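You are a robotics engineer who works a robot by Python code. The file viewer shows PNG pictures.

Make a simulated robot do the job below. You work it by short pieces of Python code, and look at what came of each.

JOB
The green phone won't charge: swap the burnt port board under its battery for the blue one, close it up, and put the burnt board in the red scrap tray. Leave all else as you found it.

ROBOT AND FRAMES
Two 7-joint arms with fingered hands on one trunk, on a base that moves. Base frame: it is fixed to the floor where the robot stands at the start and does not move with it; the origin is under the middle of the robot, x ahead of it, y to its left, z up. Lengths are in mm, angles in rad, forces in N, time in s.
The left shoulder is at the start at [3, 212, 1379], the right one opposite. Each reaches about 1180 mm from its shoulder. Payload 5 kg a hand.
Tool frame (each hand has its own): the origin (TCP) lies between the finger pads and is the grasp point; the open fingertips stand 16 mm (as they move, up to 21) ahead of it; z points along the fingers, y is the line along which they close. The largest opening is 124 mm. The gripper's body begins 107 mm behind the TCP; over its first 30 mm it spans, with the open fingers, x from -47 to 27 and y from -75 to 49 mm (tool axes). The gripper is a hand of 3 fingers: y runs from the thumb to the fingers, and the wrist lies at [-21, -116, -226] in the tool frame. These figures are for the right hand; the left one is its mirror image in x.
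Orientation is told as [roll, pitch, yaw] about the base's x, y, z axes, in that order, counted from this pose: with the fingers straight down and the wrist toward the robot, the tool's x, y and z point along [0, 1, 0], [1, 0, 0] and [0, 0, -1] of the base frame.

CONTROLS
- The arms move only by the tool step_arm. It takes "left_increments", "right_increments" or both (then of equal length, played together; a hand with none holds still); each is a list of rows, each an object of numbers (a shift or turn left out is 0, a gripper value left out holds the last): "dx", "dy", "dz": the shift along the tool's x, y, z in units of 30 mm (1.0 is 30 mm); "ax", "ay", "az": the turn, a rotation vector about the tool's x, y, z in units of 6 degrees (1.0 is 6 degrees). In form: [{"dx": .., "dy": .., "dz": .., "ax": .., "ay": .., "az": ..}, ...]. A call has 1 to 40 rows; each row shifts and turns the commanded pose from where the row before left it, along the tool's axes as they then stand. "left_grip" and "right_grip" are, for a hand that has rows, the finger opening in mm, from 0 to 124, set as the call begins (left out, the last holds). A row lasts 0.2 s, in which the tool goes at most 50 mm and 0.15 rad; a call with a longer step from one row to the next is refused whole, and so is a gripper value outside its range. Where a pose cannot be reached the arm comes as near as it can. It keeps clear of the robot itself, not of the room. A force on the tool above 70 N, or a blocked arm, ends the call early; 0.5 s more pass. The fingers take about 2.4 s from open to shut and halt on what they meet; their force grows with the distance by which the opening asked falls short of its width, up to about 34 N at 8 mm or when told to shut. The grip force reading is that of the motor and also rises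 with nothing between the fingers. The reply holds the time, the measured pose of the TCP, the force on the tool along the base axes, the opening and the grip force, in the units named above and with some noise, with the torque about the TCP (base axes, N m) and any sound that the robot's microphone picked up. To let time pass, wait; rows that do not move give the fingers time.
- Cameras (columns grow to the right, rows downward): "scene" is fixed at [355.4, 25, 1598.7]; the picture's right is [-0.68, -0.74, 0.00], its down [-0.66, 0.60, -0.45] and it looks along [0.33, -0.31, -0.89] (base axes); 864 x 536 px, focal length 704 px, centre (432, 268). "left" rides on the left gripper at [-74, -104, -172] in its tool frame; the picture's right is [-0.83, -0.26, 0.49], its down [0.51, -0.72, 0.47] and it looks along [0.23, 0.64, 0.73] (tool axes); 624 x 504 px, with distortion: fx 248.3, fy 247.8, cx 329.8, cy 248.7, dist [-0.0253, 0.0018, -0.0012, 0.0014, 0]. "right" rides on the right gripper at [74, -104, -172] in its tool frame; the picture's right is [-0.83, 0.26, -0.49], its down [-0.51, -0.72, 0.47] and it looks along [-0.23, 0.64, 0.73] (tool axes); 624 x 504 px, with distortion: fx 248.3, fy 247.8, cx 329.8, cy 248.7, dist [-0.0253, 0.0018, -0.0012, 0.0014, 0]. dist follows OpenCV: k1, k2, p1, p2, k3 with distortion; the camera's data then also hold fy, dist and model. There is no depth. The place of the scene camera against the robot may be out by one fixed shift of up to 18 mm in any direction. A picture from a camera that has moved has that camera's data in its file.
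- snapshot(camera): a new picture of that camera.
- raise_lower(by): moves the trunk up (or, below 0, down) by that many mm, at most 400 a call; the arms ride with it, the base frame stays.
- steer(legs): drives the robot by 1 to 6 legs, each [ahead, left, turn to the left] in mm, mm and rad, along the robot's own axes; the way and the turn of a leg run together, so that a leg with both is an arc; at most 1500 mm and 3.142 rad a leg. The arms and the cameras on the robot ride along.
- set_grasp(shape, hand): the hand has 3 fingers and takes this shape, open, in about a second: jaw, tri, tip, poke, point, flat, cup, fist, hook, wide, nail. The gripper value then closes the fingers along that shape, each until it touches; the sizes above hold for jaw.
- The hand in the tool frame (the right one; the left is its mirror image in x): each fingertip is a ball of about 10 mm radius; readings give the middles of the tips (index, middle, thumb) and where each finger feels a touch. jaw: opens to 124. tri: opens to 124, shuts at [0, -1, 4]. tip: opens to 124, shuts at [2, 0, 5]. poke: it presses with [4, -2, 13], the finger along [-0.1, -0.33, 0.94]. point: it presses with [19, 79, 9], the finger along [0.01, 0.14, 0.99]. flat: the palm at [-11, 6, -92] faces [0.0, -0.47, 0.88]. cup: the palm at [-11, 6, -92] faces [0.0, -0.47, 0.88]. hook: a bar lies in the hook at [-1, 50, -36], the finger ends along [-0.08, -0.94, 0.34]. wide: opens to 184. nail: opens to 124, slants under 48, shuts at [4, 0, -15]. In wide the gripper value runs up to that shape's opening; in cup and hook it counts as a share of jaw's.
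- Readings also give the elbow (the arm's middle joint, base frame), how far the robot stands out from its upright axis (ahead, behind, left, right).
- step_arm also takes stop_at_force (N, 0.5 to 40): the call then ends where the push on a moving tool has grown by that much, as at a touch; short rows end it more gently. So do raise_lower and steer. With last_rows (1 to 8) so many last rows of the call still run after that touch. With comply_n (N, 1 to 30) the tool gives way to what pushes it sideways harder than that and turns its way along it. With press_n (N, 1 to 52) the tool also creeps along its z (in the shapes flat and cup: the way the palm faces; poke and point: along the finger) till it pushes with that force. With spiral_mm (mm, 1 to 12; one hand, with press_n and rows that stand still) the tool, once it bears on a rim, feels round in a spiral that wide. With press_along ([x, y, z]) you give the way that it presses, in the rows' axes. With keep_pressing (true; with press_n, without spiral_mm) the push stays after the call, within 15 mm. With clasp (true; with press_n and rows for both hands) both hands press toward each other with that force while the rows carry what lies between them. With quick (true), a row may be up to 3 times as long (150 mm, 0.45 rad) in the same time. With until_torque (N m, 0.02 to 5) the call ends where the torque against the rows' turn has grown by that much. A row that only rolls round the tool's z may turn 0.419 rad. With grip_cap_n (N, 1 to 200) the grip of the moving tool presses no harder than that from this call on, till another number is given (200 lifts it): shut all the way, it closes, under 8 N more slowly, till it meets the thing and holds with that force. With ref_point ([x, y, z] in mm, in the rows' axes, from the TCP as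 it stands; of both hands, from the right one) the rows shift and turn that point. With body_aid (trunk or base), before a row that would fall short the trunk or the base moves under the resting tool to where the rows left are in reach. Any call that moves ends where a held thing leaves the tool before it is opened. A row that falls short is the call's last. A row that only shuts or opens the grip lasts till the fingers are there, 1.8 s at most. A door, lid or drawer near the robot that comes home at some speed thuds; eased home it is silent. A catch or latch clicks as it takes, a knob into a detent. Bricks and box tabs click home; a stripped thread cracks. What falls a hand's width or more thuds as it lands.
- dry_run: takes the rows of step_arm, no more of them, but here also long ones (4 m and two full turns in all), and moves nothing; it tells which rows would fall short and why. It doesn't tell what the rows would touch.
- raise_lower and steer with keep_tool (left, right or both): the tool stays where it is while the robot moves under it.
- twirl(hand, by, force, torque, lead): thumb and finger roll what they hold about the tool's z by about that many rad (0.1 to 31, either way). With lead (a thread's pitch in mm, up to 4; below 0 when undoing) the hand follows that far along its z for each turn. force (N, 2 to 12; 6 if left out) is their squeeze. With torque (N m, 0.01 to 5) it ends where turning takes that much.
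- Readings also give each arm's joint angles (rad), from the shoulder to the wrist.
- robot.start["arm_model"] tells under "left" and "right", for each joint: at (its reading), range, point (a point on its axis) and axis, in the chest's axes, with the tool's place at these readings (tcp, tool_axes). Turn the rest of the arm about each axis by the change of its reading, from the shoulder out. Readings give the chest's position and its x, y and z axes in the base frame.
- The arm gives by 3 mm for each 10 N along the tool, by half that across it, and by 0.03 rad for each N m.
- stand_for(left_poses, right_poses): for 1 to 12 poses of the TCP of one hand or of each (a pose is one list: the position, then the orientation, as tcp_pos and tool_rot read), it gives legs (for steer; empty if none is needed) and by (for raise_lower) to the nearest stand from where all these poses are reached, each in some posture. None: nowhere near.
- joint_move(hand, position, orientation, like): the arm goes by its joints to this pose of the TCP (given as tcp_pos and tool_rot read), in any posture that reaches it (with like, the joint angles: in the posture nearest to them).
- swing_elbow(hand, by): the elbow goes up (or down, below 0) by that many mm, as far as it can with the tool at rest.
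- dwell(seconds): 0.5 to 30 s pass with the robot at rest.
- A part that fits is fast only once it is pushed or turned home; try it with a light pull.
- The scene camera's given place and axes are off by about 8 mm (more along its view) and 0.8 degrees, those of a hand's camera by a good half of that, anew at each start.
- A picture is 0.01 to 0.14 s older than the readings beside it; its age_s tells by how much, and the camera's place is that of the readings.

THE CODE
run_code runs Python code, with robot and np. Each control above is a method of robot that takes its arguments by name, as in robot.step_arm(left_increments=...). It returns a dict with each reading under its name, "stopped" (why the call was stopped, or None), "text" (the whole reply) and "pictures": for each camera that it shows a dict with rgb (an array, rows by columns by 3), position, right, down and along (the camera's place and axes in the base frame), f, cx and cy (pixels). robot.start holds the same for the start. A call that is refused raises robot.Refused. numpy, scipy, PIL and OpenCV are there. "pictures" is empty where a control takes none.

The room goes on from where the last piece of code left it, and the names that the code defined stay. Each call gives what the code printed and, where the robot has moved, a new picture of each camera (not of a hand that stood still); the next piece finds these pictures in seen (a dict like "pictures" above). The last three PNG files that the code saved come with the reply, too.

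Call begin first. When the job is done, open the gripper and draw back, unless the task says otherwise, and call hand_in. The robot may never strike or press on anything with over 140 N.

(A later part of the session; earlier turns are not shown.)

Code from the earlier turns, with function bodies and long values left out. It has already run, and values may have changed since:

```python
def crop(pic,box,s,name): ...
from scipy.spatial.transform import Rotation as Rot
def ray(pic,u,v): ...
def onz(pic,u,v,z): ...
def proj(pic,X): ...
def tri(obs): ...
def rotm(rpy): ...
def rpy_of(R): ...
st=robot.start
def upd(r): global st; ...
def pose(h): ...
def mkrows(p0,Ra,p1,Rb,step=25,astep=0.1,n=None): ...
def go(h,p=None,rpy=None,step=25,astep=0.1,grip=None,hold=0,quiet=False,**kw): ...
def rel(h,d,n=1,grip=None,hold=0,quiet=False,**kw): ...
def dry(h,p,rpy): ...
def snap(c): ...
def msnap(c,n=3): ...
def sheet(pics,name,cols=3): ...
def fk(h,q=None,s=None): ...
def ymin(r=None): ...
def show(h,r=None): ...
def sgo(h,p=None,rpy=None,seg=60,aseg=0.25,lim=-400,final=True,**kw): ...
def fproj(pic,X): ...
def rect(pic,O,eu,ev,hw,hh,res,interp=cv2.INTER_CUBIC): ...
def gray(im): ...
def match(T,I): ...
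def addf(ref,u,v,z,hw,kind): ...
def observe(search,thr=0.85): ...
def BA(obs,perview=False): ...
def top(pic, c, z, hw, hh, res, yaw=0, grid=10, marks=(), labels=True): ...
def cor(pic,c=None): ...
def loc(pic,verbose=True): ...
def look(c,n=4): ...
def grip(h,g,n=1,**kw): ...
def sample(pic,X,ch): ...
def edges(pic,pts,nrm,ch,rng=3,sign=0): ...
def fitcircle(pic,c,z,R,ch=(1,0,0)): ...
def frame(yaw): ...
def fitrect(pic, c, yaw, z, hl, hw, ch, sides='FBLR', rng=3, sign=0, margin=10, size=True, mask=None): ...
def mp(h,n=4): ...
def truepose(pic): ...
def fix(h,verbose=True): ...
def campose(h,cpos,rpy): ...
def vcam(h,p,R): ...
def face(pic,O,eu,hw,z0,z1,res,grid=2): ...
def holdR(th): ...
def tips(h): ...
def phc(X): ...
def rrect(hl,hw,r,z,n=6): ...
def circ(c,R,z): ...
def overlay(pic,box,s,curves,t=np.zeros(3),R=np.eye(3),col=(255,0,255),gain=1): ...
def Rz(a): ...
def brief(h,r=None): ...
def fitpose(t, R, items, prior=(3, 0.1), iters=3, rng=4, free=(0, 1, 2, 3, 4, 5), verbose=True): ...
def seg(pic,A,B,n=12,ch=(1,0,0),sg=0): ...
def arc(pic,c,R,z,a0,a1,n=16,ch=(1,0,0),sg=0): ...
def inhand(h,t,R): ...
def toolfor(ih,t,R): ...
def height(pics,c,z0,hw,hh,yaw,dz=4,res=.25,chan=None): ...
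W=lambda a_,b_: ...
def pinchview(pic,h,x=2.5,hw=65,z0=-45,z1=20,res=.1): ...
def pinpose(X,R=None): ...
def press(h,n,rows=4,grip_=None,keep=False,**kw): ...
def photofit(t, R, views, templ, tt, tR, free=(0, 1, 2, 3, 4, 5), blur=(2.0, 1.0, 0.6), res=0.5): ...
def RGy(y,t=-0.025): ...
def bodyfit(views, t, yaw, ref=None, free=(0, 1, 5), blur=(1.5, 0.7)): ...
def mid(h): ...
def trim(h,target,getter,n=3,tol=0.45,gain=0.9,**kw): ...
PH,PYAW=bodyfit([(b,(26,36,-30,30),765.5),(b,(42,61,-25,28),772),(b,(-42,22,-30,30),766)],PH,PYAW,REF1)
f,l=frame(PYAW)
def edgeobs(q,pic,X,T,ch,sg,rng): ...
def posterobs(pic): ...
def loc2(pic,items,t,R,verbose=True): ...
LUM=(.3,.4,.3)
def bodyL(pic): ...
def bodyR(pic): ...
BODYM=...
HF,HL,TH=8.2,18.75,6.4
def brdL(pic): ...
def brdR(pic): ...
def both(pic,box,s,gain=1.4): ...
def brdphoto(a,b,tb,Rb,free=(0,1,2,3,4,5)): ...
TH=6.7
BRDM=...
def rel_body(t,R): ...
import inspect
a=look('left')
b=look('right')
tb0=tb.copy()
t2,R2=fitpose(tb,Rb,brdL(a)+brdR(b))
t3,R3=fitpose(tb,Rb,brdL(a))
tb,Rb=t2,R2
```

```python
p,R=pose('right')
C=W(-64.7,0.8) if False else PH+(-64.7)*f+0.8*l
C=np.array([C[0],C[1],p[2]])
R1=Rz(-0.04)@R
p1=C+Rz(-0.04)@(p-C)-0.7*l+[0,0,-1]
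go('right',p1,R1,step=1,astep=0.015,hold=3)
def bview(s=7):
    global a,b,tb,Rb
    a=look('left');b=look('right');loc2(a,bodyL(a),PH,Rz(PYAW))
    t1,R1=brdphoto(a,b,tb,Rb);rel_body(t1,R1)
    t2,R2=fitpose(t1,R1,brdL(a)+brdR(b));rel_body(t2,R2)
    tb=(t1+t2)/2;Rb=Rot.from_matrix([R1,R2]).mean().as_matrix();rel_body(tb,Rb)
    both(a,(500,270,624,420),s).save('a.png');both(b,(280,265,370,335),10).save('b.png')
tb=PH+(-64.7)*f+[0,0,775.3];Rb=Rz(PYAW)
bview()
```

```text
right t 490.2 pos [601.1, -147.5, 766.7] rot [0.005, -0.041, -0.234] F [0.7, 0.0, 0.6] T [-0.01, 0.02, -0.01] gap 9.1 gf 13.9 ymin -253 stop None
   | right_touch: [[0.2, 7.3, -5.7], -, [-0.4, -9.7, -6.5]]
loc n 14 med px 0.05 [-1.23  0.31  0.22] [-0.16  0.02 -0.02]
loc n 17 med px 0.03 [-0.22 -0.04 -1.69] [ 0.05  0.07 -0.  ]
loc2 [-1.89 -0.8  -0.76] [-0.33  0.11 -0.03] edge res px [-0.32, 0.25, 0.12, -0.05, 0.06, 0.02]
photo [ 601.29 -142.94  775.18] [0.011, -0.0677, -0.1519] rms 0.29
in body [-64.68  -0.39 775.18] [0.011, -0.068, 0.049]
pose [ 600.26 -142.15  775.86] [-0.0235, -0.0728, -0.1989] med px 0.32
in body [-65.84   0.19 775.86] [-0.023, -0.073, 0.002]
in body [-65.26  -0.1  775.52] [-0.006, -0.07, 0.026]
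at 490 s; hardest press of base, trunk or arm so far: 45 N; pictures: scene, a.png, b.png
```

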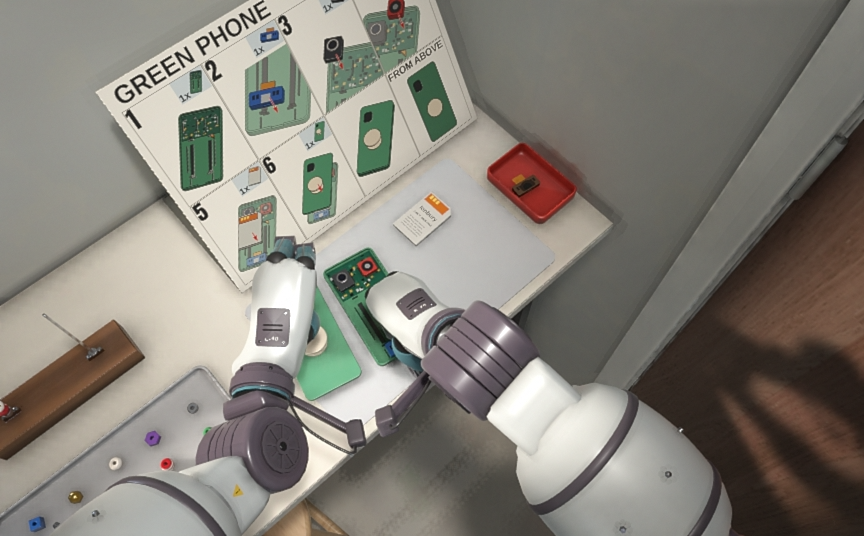

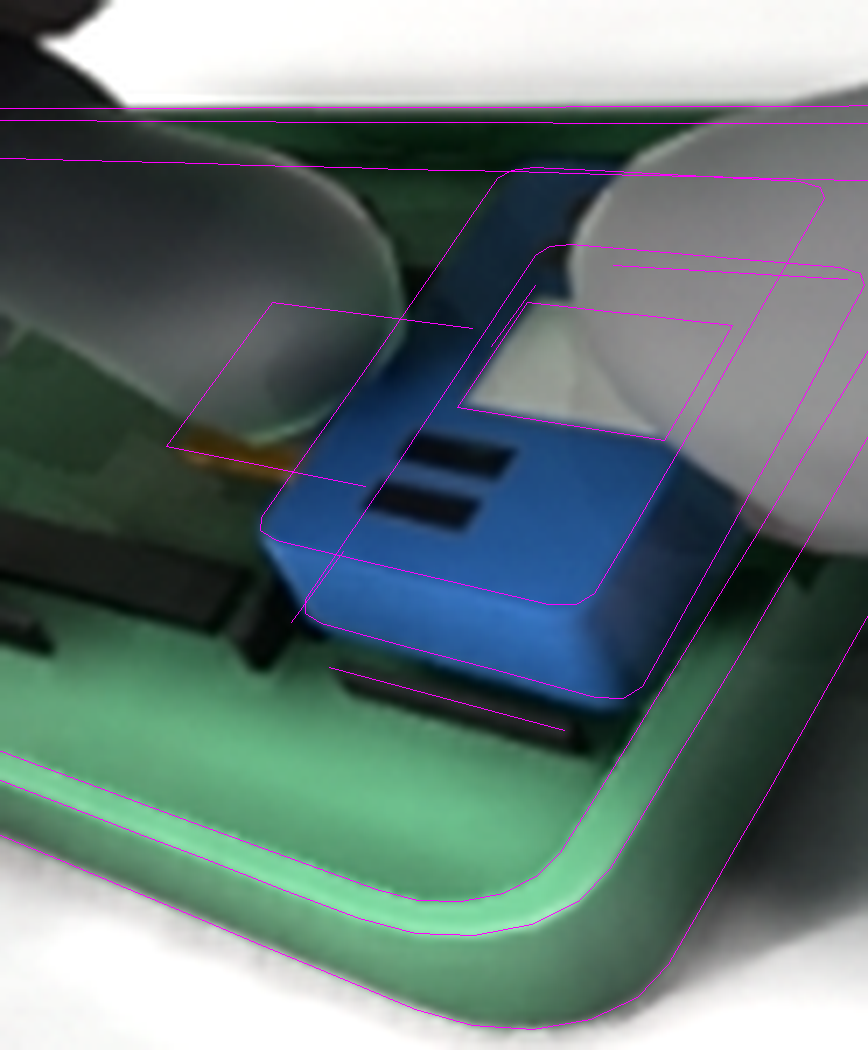

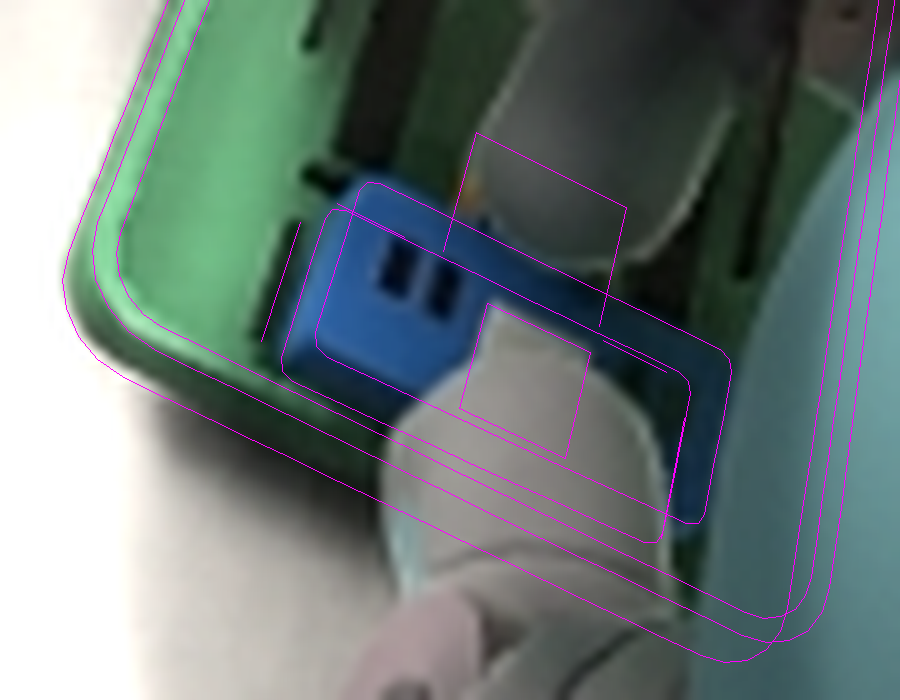

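```python
rel('right',0.5*f+np.array([0,0,-2.0]),n=4,hold=3,stop_at_force=3.5);print(st['text'][-400:] if 'text' in st else '')
tb=tb+0.5*f+[0,0,-2]
bview()
```

```text
right t 491.8 pos [601.6, -148.3, 765.2] rot [0.005, -0.041, -0.234] F [-1.6, 1.1, 1.7] T [-0.03, 0.01, 0.02] gap 9.6 gf 14.2 ymin -254 stop None
   | right_touch: [[0.1, 7.1, -5.3], -, [-1.1, -8.5, -6.1]]
41.5, -184.7, 908.8]
right joints allow a turn about the tool's z of: [3.491, -4.014]
trunk travel left (down, up): [-563.0, 0.0]
robot x, y, heading: [0.8, 122.1, -0.004]
stands out: [772.0, 260.0, 364.0, 376.0]
chest position: [-17.5, 120.8, 1381.0]
chest axes: [[0.9932, 0.0, -0.1166], [0.0, 1.0, -0.0001], [0.1166, 0.0001, 0.9932]]
hardest press of base, trunk or arm so far: 45 N
stops so far: 1
loc n 14 med px 0.05 [-1.29  0.34  0.16] [-0.16  0.03 -0.02]
loc n 17 med px 0.03 [-1.2   0.1  -0.29] [-0.01 -0.03  0.02]
loc2 [-2.34 -0.84 -1.17] [-0.35  0.18 -0.07] edge res px [-0.33, 0.22, -0.08, 0.03, 0.11, 0.17]
photo [ 601.79 -143.97  773.33] [-0.025, -0.0522, -0.1488] rms 0.28
in body [-63.98  -1.29 773.33] [-0.025, -0.052, 0.052]
pose [ 603.19 -145.09  770.45] [0.048, -0.1239, -0.1237] med px 0.28
in body [-62.39  -2.11 770.45] [0.048, -0.124, 0.077]
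in body [-63.18  -1.7  771.89] [0.012, -0.088, 0.065]
at 492 s; hardest press of base, trunk or arm so far: 45 N; pictures: scene, a.png, b.png
```

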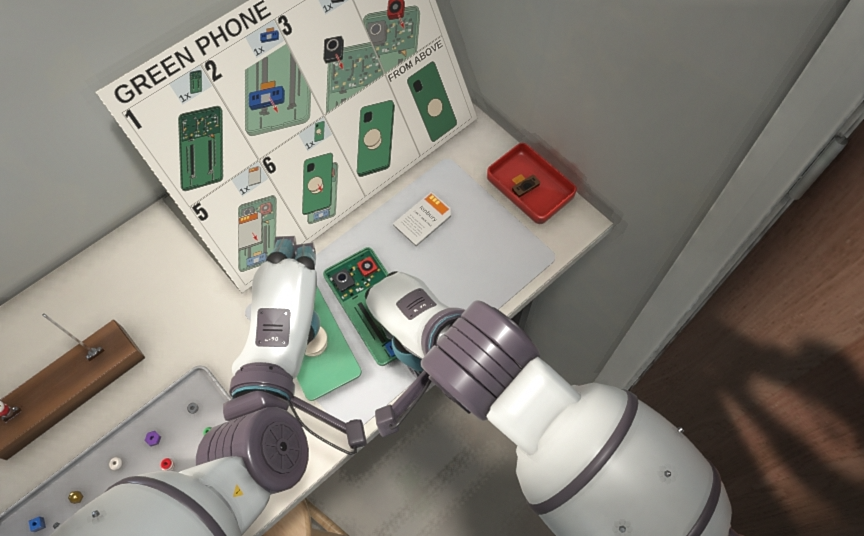

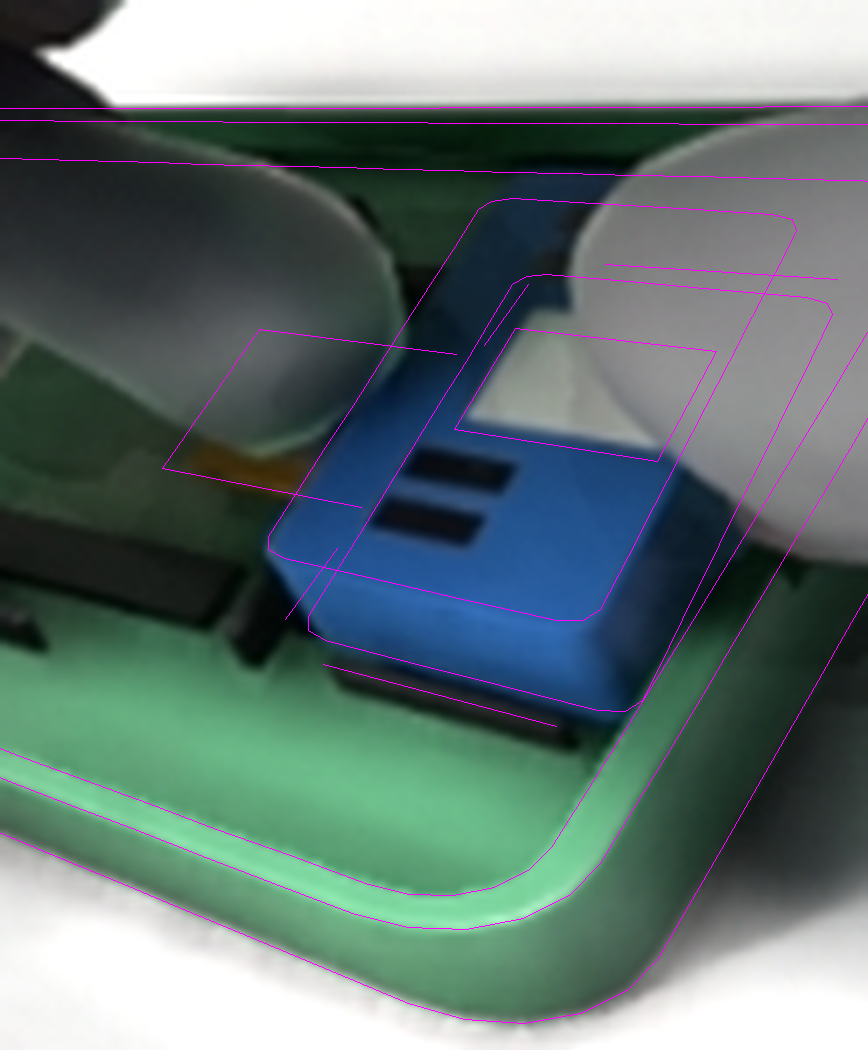

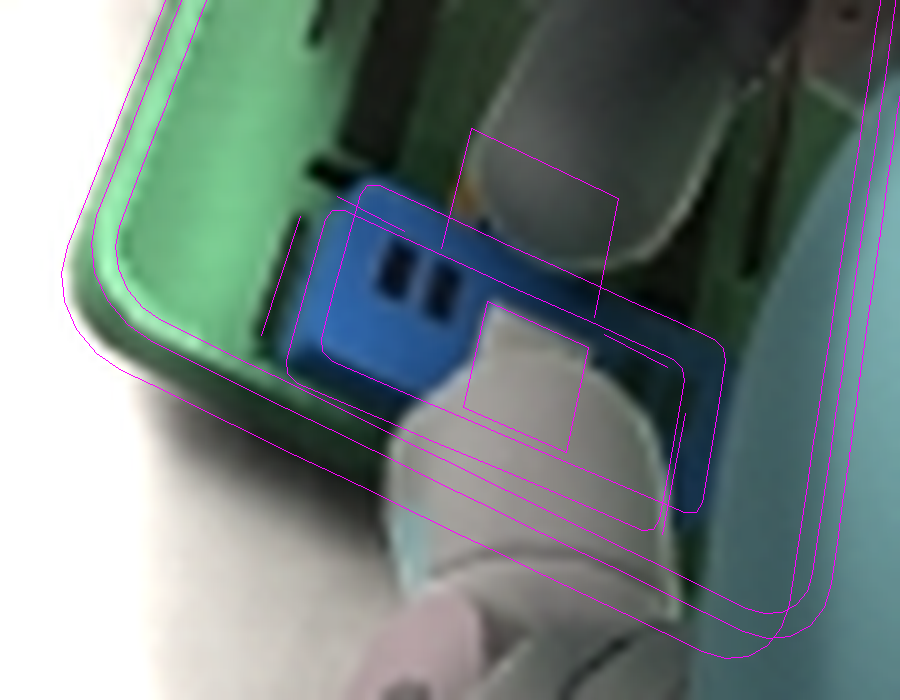

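```python
PV_L=np.concatenate([[-1.89,-0.8,-0.76],np.radians([-0.33,0.11,-0.03])])
a['pv']=PV_L.copy()
tB,RB=fitpose(PH,Rz(PYAW),bodyL(a),free=(0,1,5),rng=2.5)
print(phc(tB),PYAW)
PH=tB.copy();PYAW=Rot.from_matrix(RB).as_euler('xyz')[2];f,l=frame(PYAW)
tb=PH-65*f+[0,0,774.3];Rb=Rz(PYAW+0.02)
tb,Rb=brdphoto(a,b,tb,Rb);rel_body(tb,Rb)
t2,R2=fitpose(tb,Rb,brdL(a)+brdR(b),rng=2);rel_body(t2,R2)
both(a,(500,270,624,420),7).save('a.png');both(b,(280,265,370,335),10).save('b.png')
crop(np.clip(a['rgb']*2.0,0,255).astype(np.uint8),(530,320,624,390),10,'c.png')
```

```text
pose [ 665.1  -155.67    0.  ] [0.0, 0.0, -0.1999] med px 0.21
[[ 0.39 -0.11  0.  ]] -0.2010912029849456
photo [ 601.71 -143.86  773.53] [-0.0221, -0.0454, -0.1557] rms 0.26
in body [-64.48  -1.01 773.53] [-0.022, -0.045, 0.044]
pose [ 602.25 -144.26  772.21] [0.0045, -0.1009, -0.1546] med px 0.26
in body [-63.87  -1.3  772.21] [0.004, -0.101, 0.045]
at 492 s; hardest press of base, trunk or arm so far: 45 N; pictures: a.png, b.png, c.png
```

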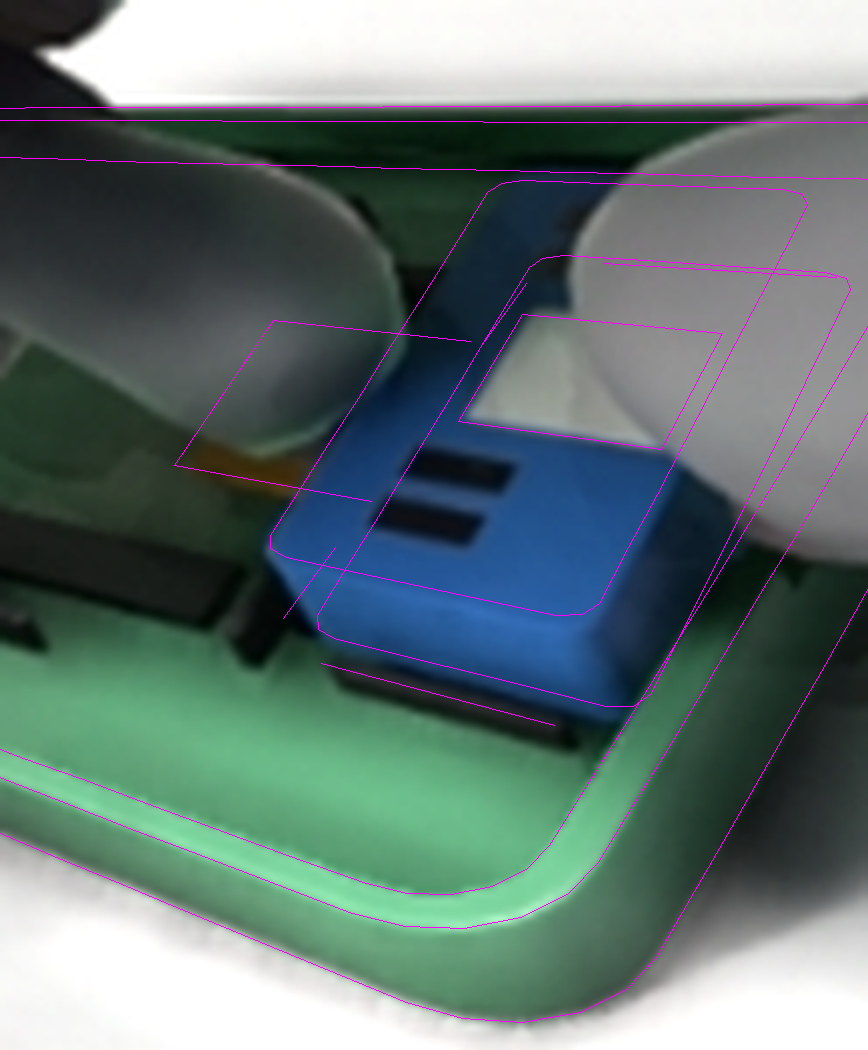

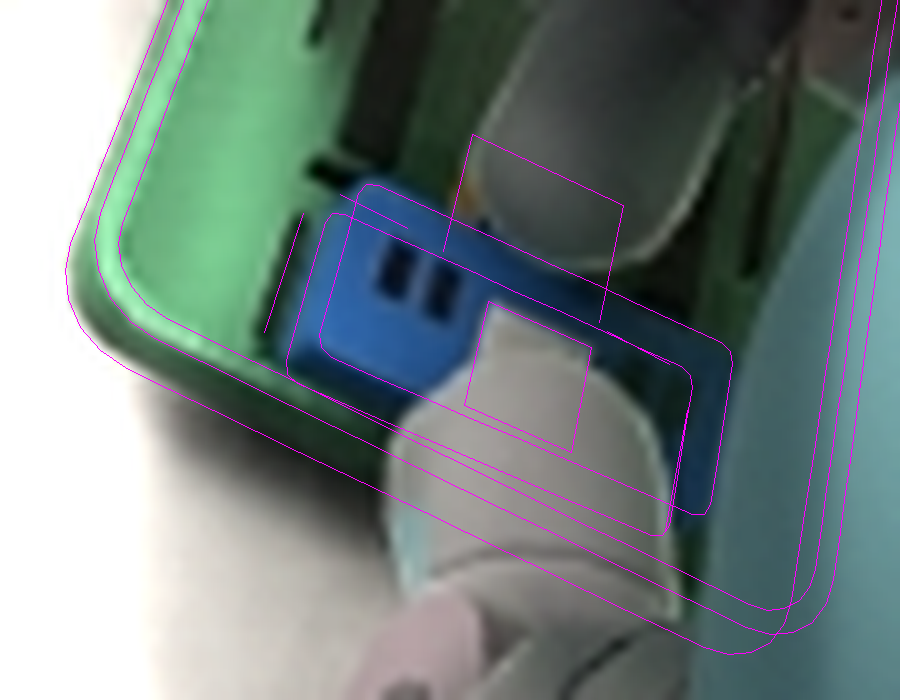

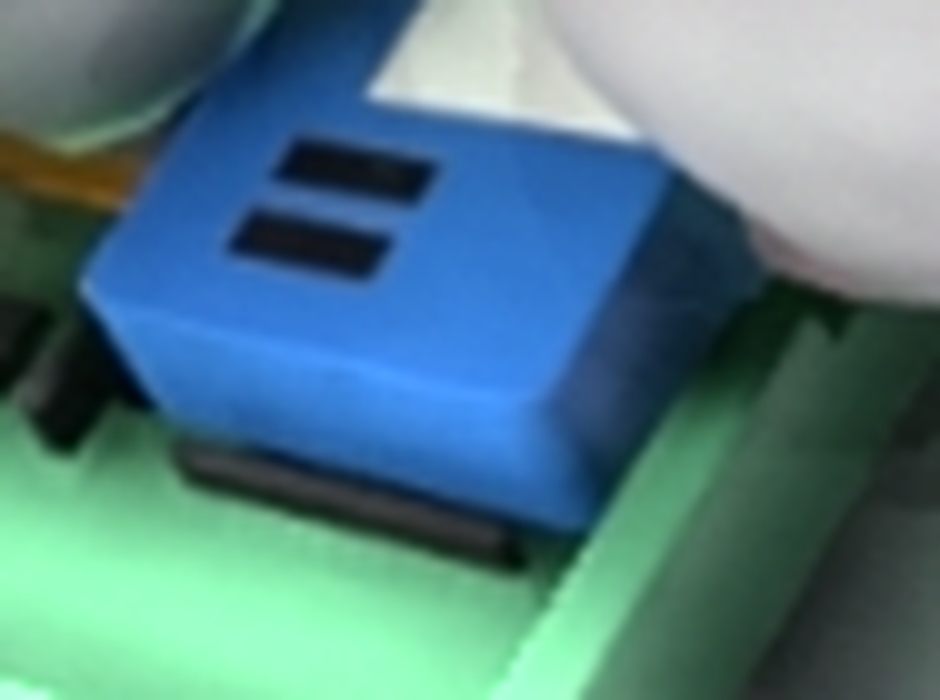

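```python
rel('right',0.9*l-0.2*f,n=2,hold=2)
press('right',3,rows=6)
def bview(s=7,refit=True):
    global a,b,tb,Rb,PH,PYAW,f,l
    a=msnap('left',4);a['pv']=PV_L.copy();b=look('right')
    if refit:
        tB,RB=fitpose(PH,Rz(PYAW),bodyL(a),free=(0,1,5),rng=2.5);print('body moved',phc(tB)[0][:2])
        PH=tB.copy();PYAW=Rot.from_matrix(RB).as_euler('xyz')[2];f,l=frame(PYAW)
    tb,Rb=brdphoto(a,b,tb,Rb);rel_body(tb,Rb)
    both(a,(500,270,624,420),s).save('a.png');both(b,(280,265,370,335),10).save('b.png')
    crop(np.clip(a['rgb']*2.0,0,255).astype(np.uint8),(530,280,624,390),9,'c.png')
tb=PH-64.7*f+[0,0,772.8];Rb=Rz(PYAW+0.02)
bview()
```

```text
right t 492.7 pos [601.8, -147.8, 765.1] rot [0.005, -0.041, -0.234] F [-1.9, 0.7, 2.1] T [0.02, 0.02, -0.01] gap 9.7 gf 13.7 ymin -253 stop None
   | right_touch: [[0.1, 8.2, -6.2], -, [-0.9, -8.1, -5.9]]
right t 494.1 pos [602.4, -146.2, 764.5] rot [0.005, -0.041, -0.234] F [-0.5, 0.5, 2.6] T [0.0, 0.02, 0.0] gap 9.4 gf 13.6 ymin -253 stop None
   | right_touch: [[-0.1, 7.0, -6.1], -, [-0.6, -8.1, -6.1]]
loc n 16 med px 0.03 [-0.39  0.03 -0.3 ] [-0.    0.08 -0.04]
pose [ 665.11 -155.71    0.  ] [0.0, 0.0, -0.2026] med px 0.25
body moved [ 0.02 -0.03]
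photo [ 602.26 -143.12  773.18] [-0.0073, -0.0243, -0.1403] rms 0.29
in body [-64.1   -0.31 773.18] [-0.007, -0.024, 0.062]
at 494 s; hardest press of base, trunk or arm so far: 45 N; pictures: scene, a.png, b.png, c.png
```

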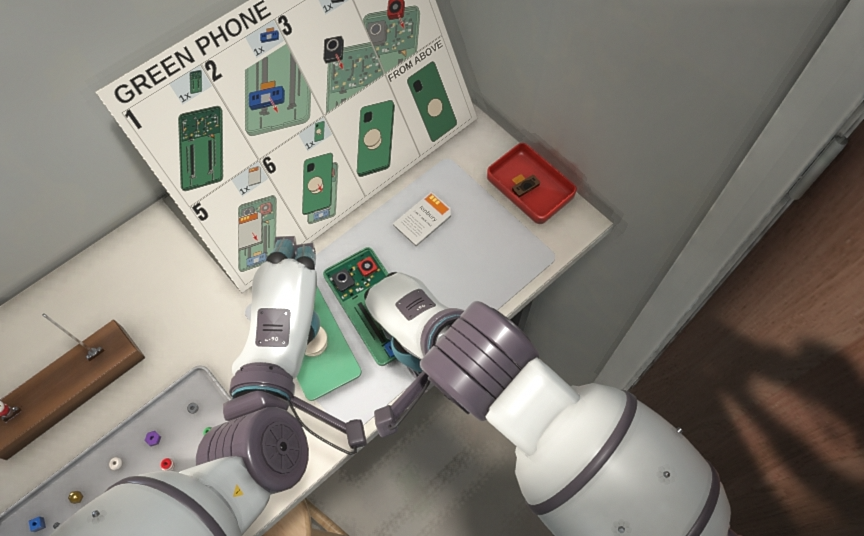

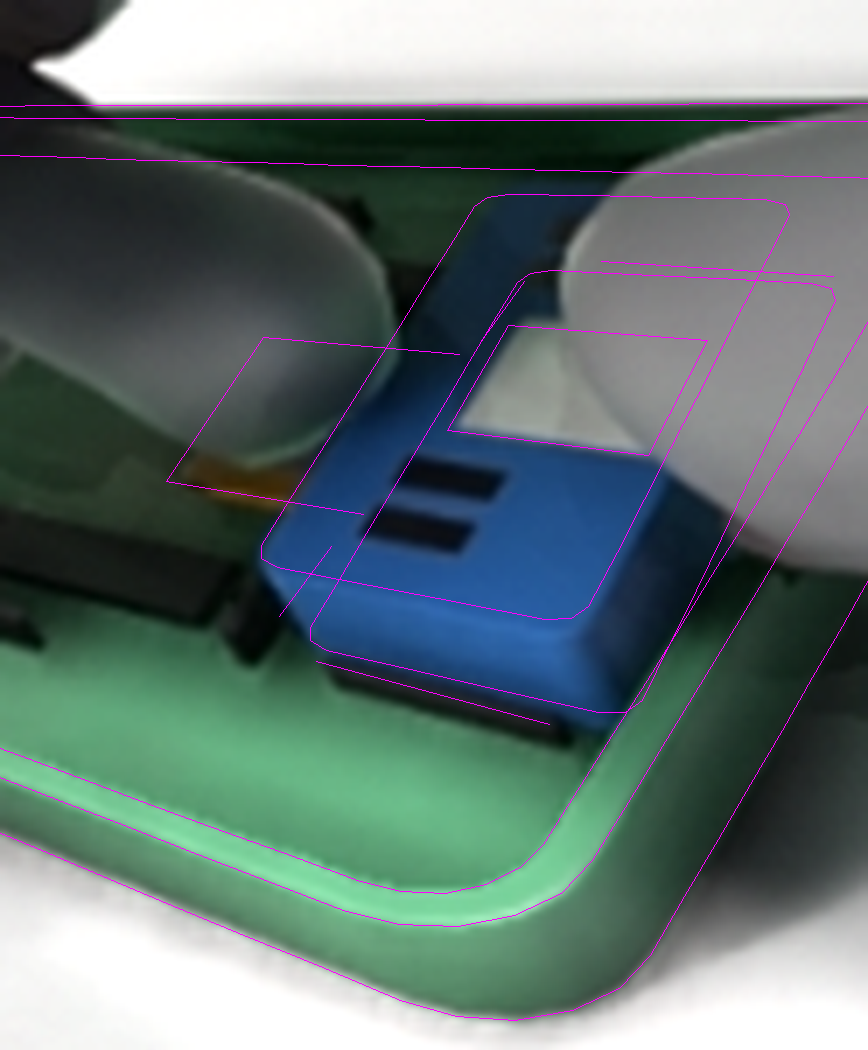

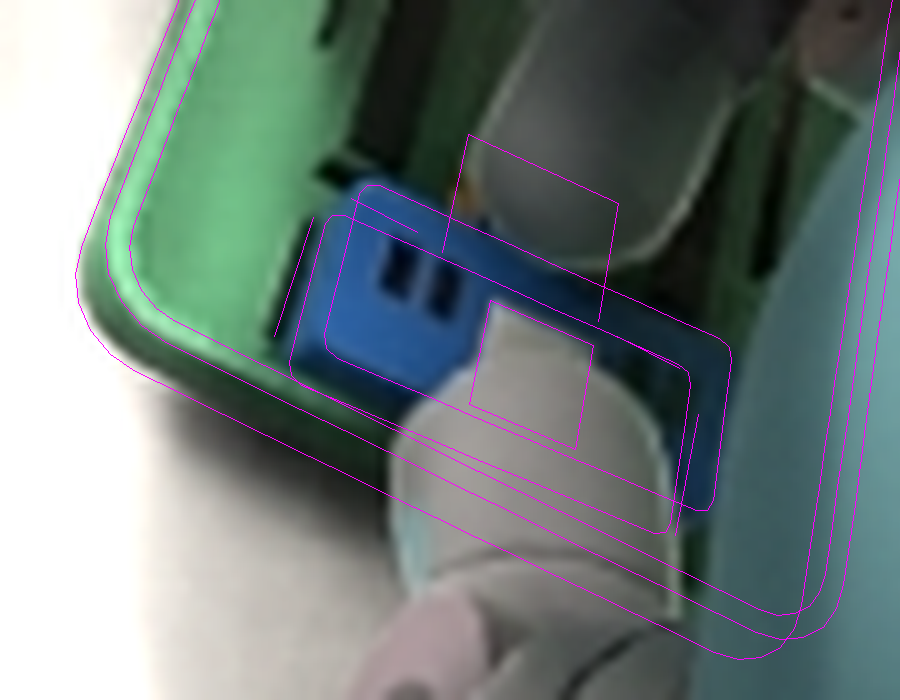

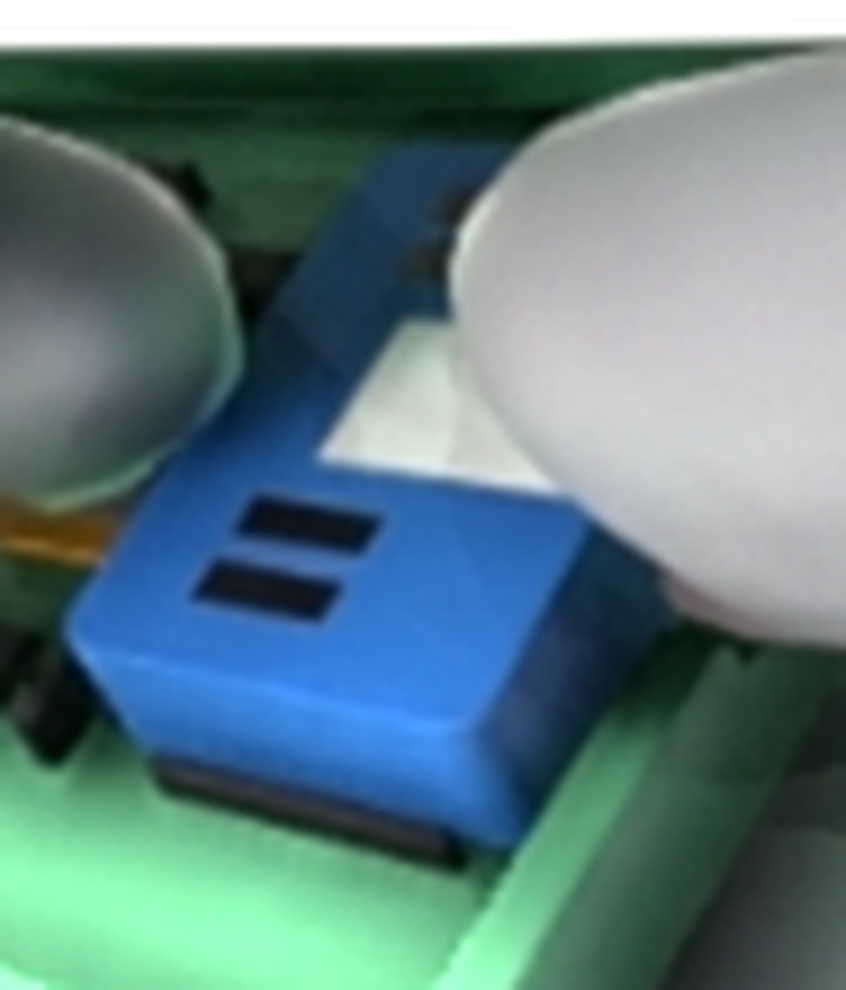

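```python
rel('right',[0,0,0.5],n=1,hold=2)
grip('right',15,n=5);show('right')
a1=msnap('left',3)
grip('right',19,n=3);show('right')
rel('right',[0,0,8],n=4,hold=1)
rel('right',[0,0,17],n=3,hold=3)
bview()
crop(np.clip(a1['rgb']*2.0,0,255).astype(np.uint8),(530,280,624,390),9,'c.png')
```

```text
right t 494.9 pos [603.7, -147.0, 765.7] rot [0.005, -0.041, -0.234] F [-0.4, -0.5, -0.1] T [0.01, 0.02, -0.01] gap 9.1 gf 13.9 ymin -264 stop None
   | right_touch: [[0.6, 8.0, -6.6], -, [-1.9, -9.3, -6.4]]
right t 496.7 pos [603.6, -147.1, 765.7] rot [0.005, -0.041, -0.234] F [0.3, 0.0, -0.6] T [-0.03, 0.01, 0.01] gap 14.0 gf 0.1 ymin -264 stop None
right t 497.7 pos [603.6, -147.1, 765.7] rot [0.005, -0.041, -0.234] F [-0.3, 0.1, 0.3] T [-0.02, -0.02, 0.01] gap 18.9 gf 0.1 ymin -264 stop None
right t 499.0 pos [604.0, -145.5, 772.9] rot [0.005, -0.041, -0.234] F [-0.5, 0.0, 0.1] T [0.03, -0.07, 0.01] gap 18.9 gf 0.0 ymin -264 stop None
right t 500.2 pos [604.6, -146.5, 790.2] rot [0.005, -0.041, -0.234] F [-0.8, -0.3, -0.3] T [0.02, 0.01, 0.0] gap 18.9 gf 0.2 ymin -266 stop None
loc n 17 med px 0.04 [-0.57 -0.96 -0.63] [ 0.01 -0.01  0.05]
pose [ 666.13 -156.03    0.  ] [0.0, 0.0, -0.193] med px 0.21
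body moved [ 1.06 -0.11]
photo [ 603.05 -144.01  772.07] [0.0365, -0.0464, -0.1151] rms 0.40
in body [-64.21  -0.3  772.07] [0.037, -0.046, 0.078]
at 500 s; hardest press of base, trunk or arm so far: 45 N; pictures: scene, right, a.png, b.png, c.png
```

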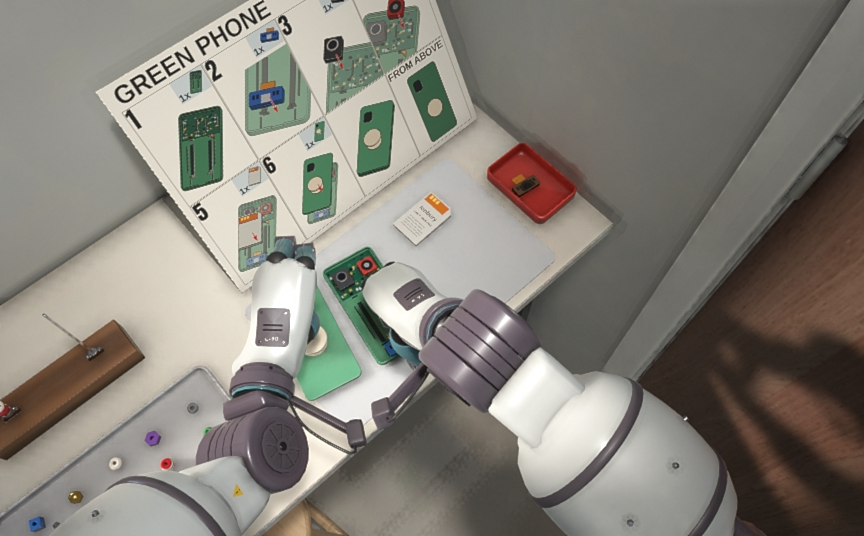

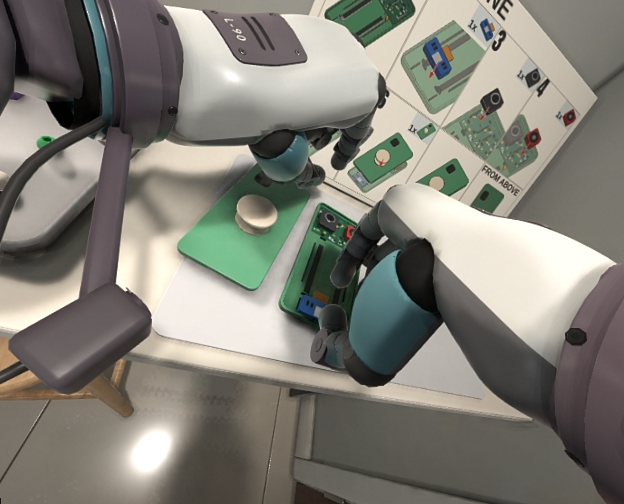

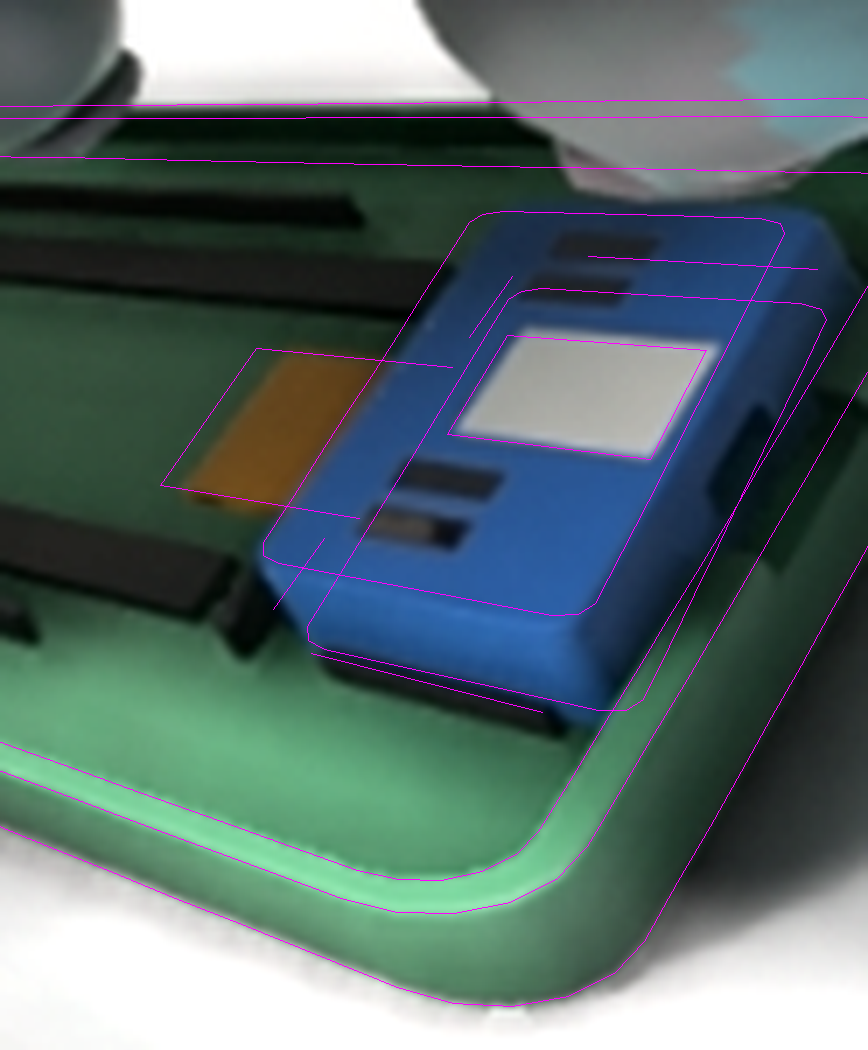

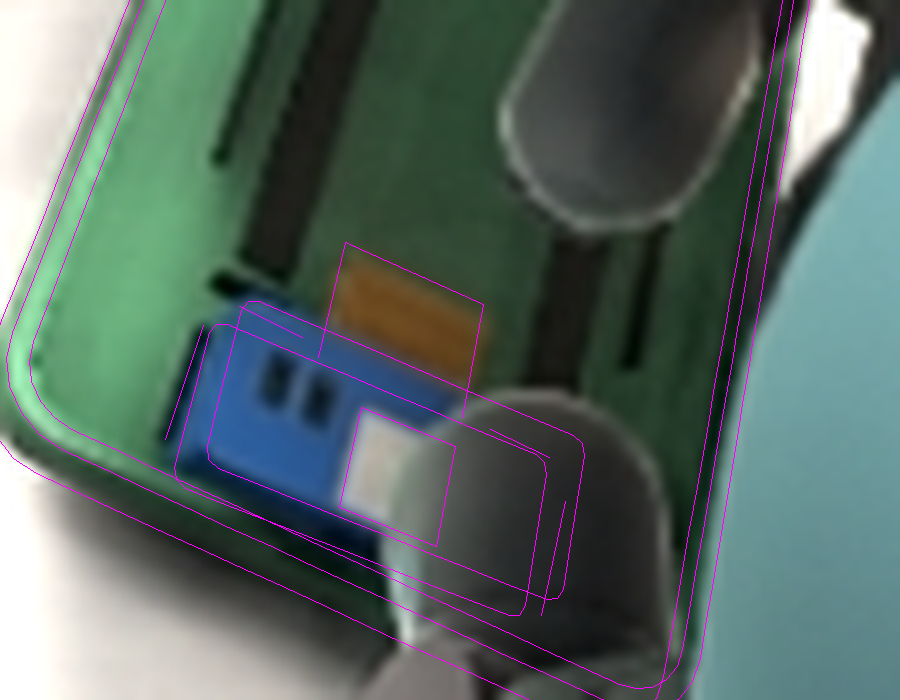

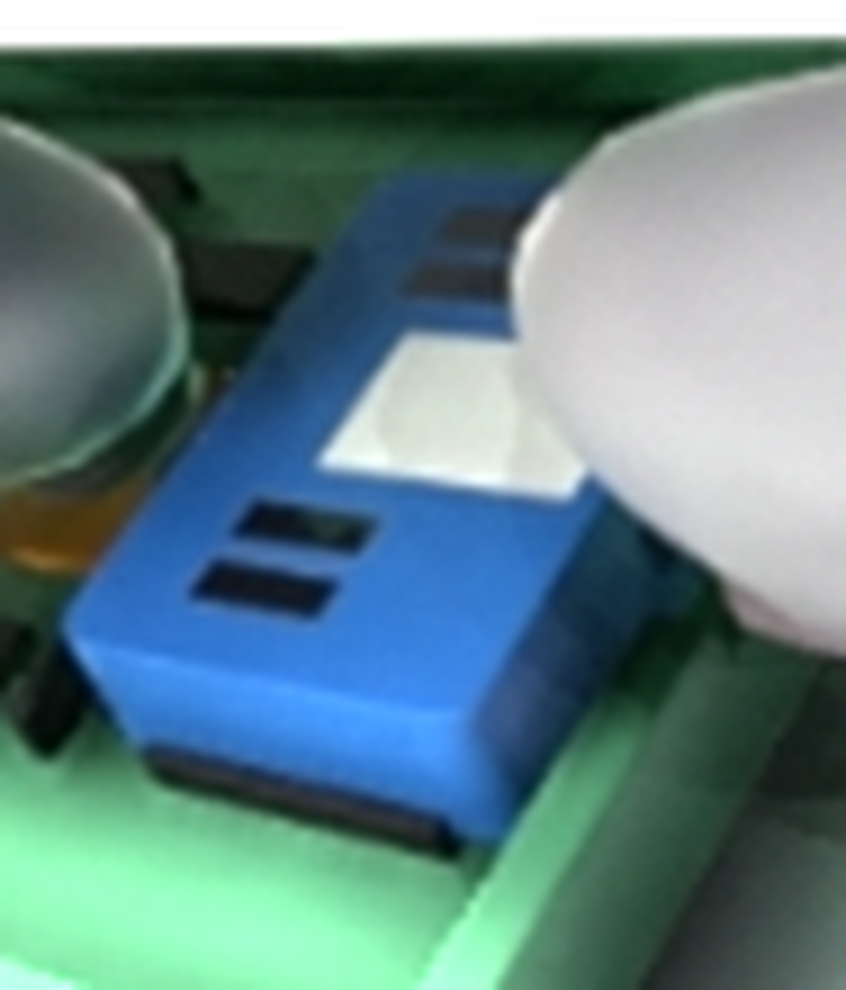

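```python
p,R=pose('right')
rel('right',[0,0,10],n=1)
go('right',p+np.array([48,-25,12]),step=12,hold=3)
b=look('right');a=msnap('left',5);a['pv']=PV_L.copy()
uv=fproj(cor(b),tb[None])[0];print(uv)
BX=(int(uv[0]-42),int(uv[1]-35),int(uv[0]+42),int(uv[1]+35))
crop(np.clip(b['rgb']*1.6,0,255).astype(np.uint8),BX,10,'b.png')
crop(np.clip(a['rgb']*1.8,0,255).astype(np.uint8),(510,280,624,400),8,'a.png')
```

```text
right t 500.9 pos [601.6, -147.9, 799.3] rot [0.005, -0.041, -0.234] F [-0.3, 1.1, 0.4] T [0.01, 0.0, 0.02] gap 18.9 gf 0.1 ymin -268 stop None
right t 502.5 pos [655.8, -170.4, 802.0] rot [0.005, -0.041, -0.234] F [-0.3, 0.3, -0.7] T [-0.05, 0.0, 0.02] gap 18.9 gf 0.0 ymin -276 stop None
loc n 15 med px 0.03 [-0.12 -0.16  0.14] [-0.07 -0.    0.04]
[282.42 368.  ]
at 503 s; hardest press of base, trunk or arm so far: 45 N; pictures: scene, right, b.png, a.png
```

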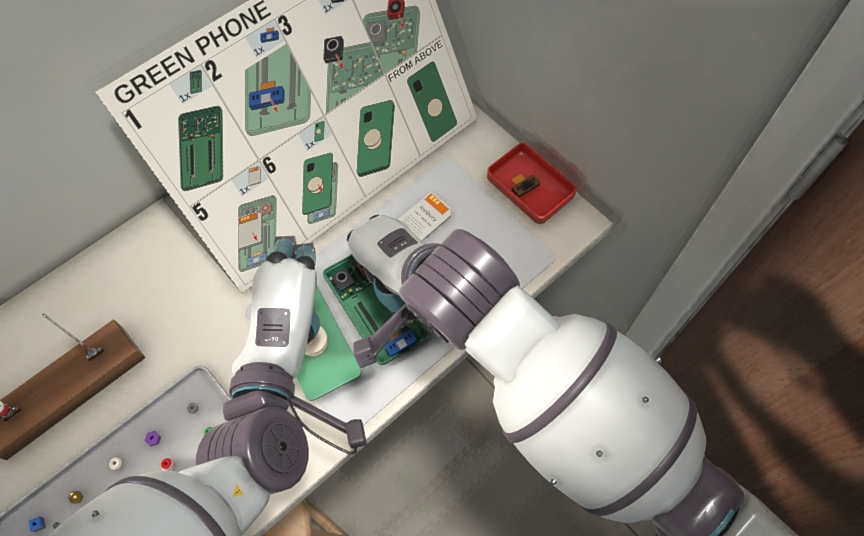

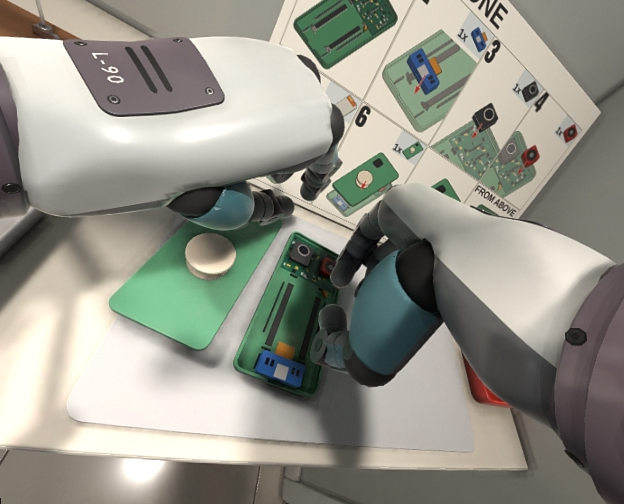

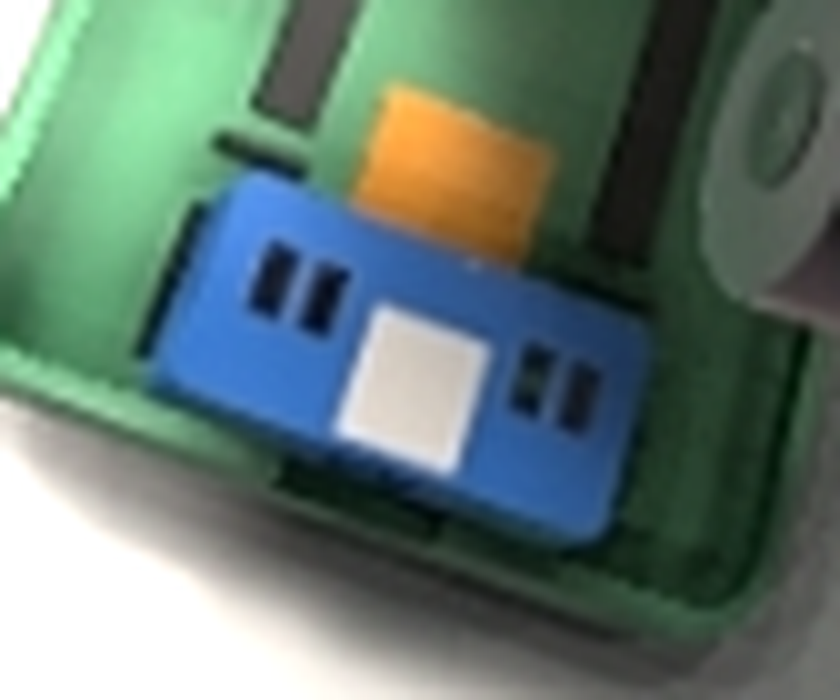

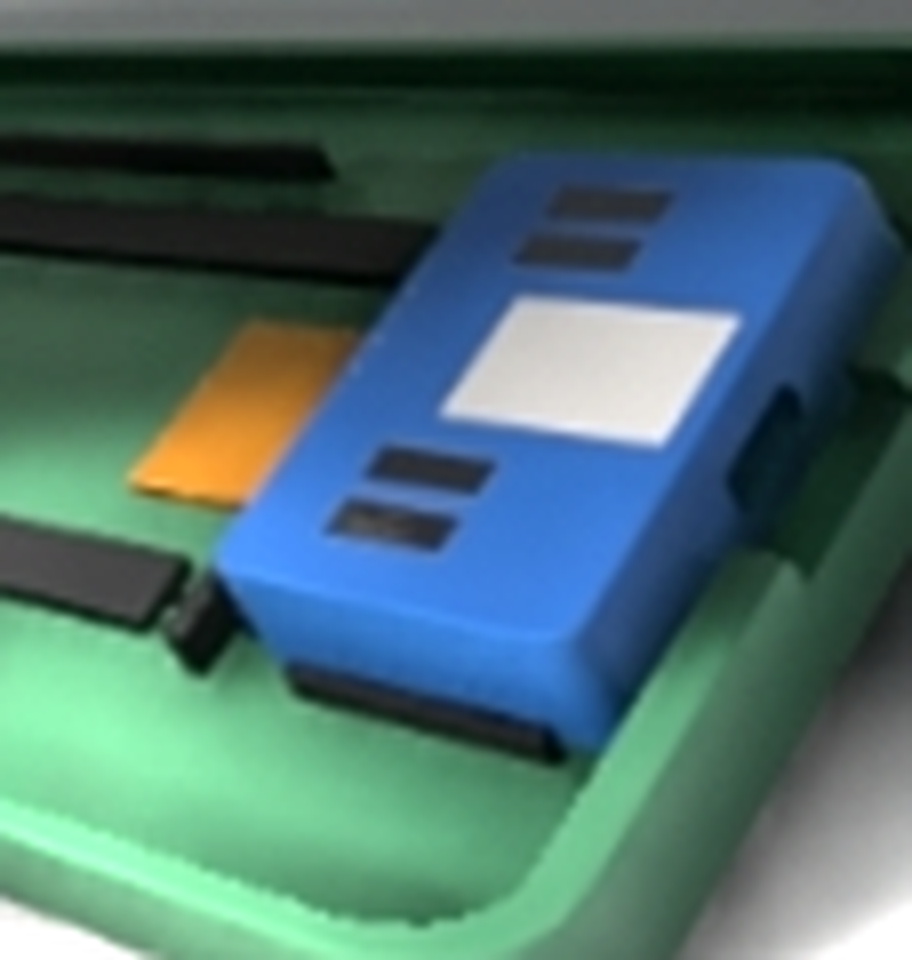

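```python
print([np.round(c,1).tolist() for c in BRDM if len(c)<6]); print([np.round(c,1).tolist() for c in BODYM if len(c)<6])
def imgpts(pic,box,s,pts): return np.array(pts)/s-.5+np.array(box[:2])
def brd_all(a,b):
    B=(0,-1,1);Wt=(1,0,-1)
    IA=[seg(a,(-6,HL,0),(6,HL,0),ch=LUM),seg(a,(-6,-HL,0),(6,-HL,0),ch=B),seg(a,(HF,16,0),(HF,9,0),8,ch=B),seg(a,(HF,-9,0),(HF,-16,0),8,ch=B),seg(a,(-HF,16,0),(-HF,-16,0),ch=(0,0,1))]
    IB=[seg(b,(-6,-HL,0),(6,-HL,0),ch=B),seg(b,(HF,16,0),(HF,9,0),8,ch=B),seg(b,(HF,-9,0),(HF,-16,0),8,ch=B),seg(b,(-HF,16,0),(-HF,-16,0),ch=(0,0,1))]
    return IA+IB
tb=PH-64.6*f+[0,0,772.3];Rb=Rz(PYAW)
tb,Rb=fitpose(tb,Rb,brd_all(a,b),rng=3);rel_body(tb,Rb)
both(a,(510,280,624,400),8).save('a.png');both(b,BX,10).save('b.png')
```

```text
[[[2.4, 5.1, 0.0], [2.4, -5.1, 0.0], [-7.4, -5.1, 0.0], [-7.4, 5.1, 0.0], [2.4, 5.1, 0.0]], [[8.2, 8.0, -5.6], [20.5, 8.0, -5.6], [20.5, -8.0, -5.6], [8.2, -8.0, -5.6]]]
[[[-70.5, 20.0, 766.7], [-58.5, 20.0, 766.7]], [[-70.5, -20.0, 766.7], [-58.5, -20.0, 766.7]], [[-55.0, 10.5, 766.7], [-55.0, 17.3, 766.7]], [[-55.0, -10.5, 766.7], [-55.0, -17.3, 766.7]]]
pose [ 602.86 -144.06  771.67] [-0.0158, -0.0476, -0.196] med px 0.21
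in body [-64.39  -0.39 771.67] [-0.016, -0.048, -0.003]
at 503 s; hardest press of base, trunk or arm so far: 45 N; pictures: a.png, b.png
```

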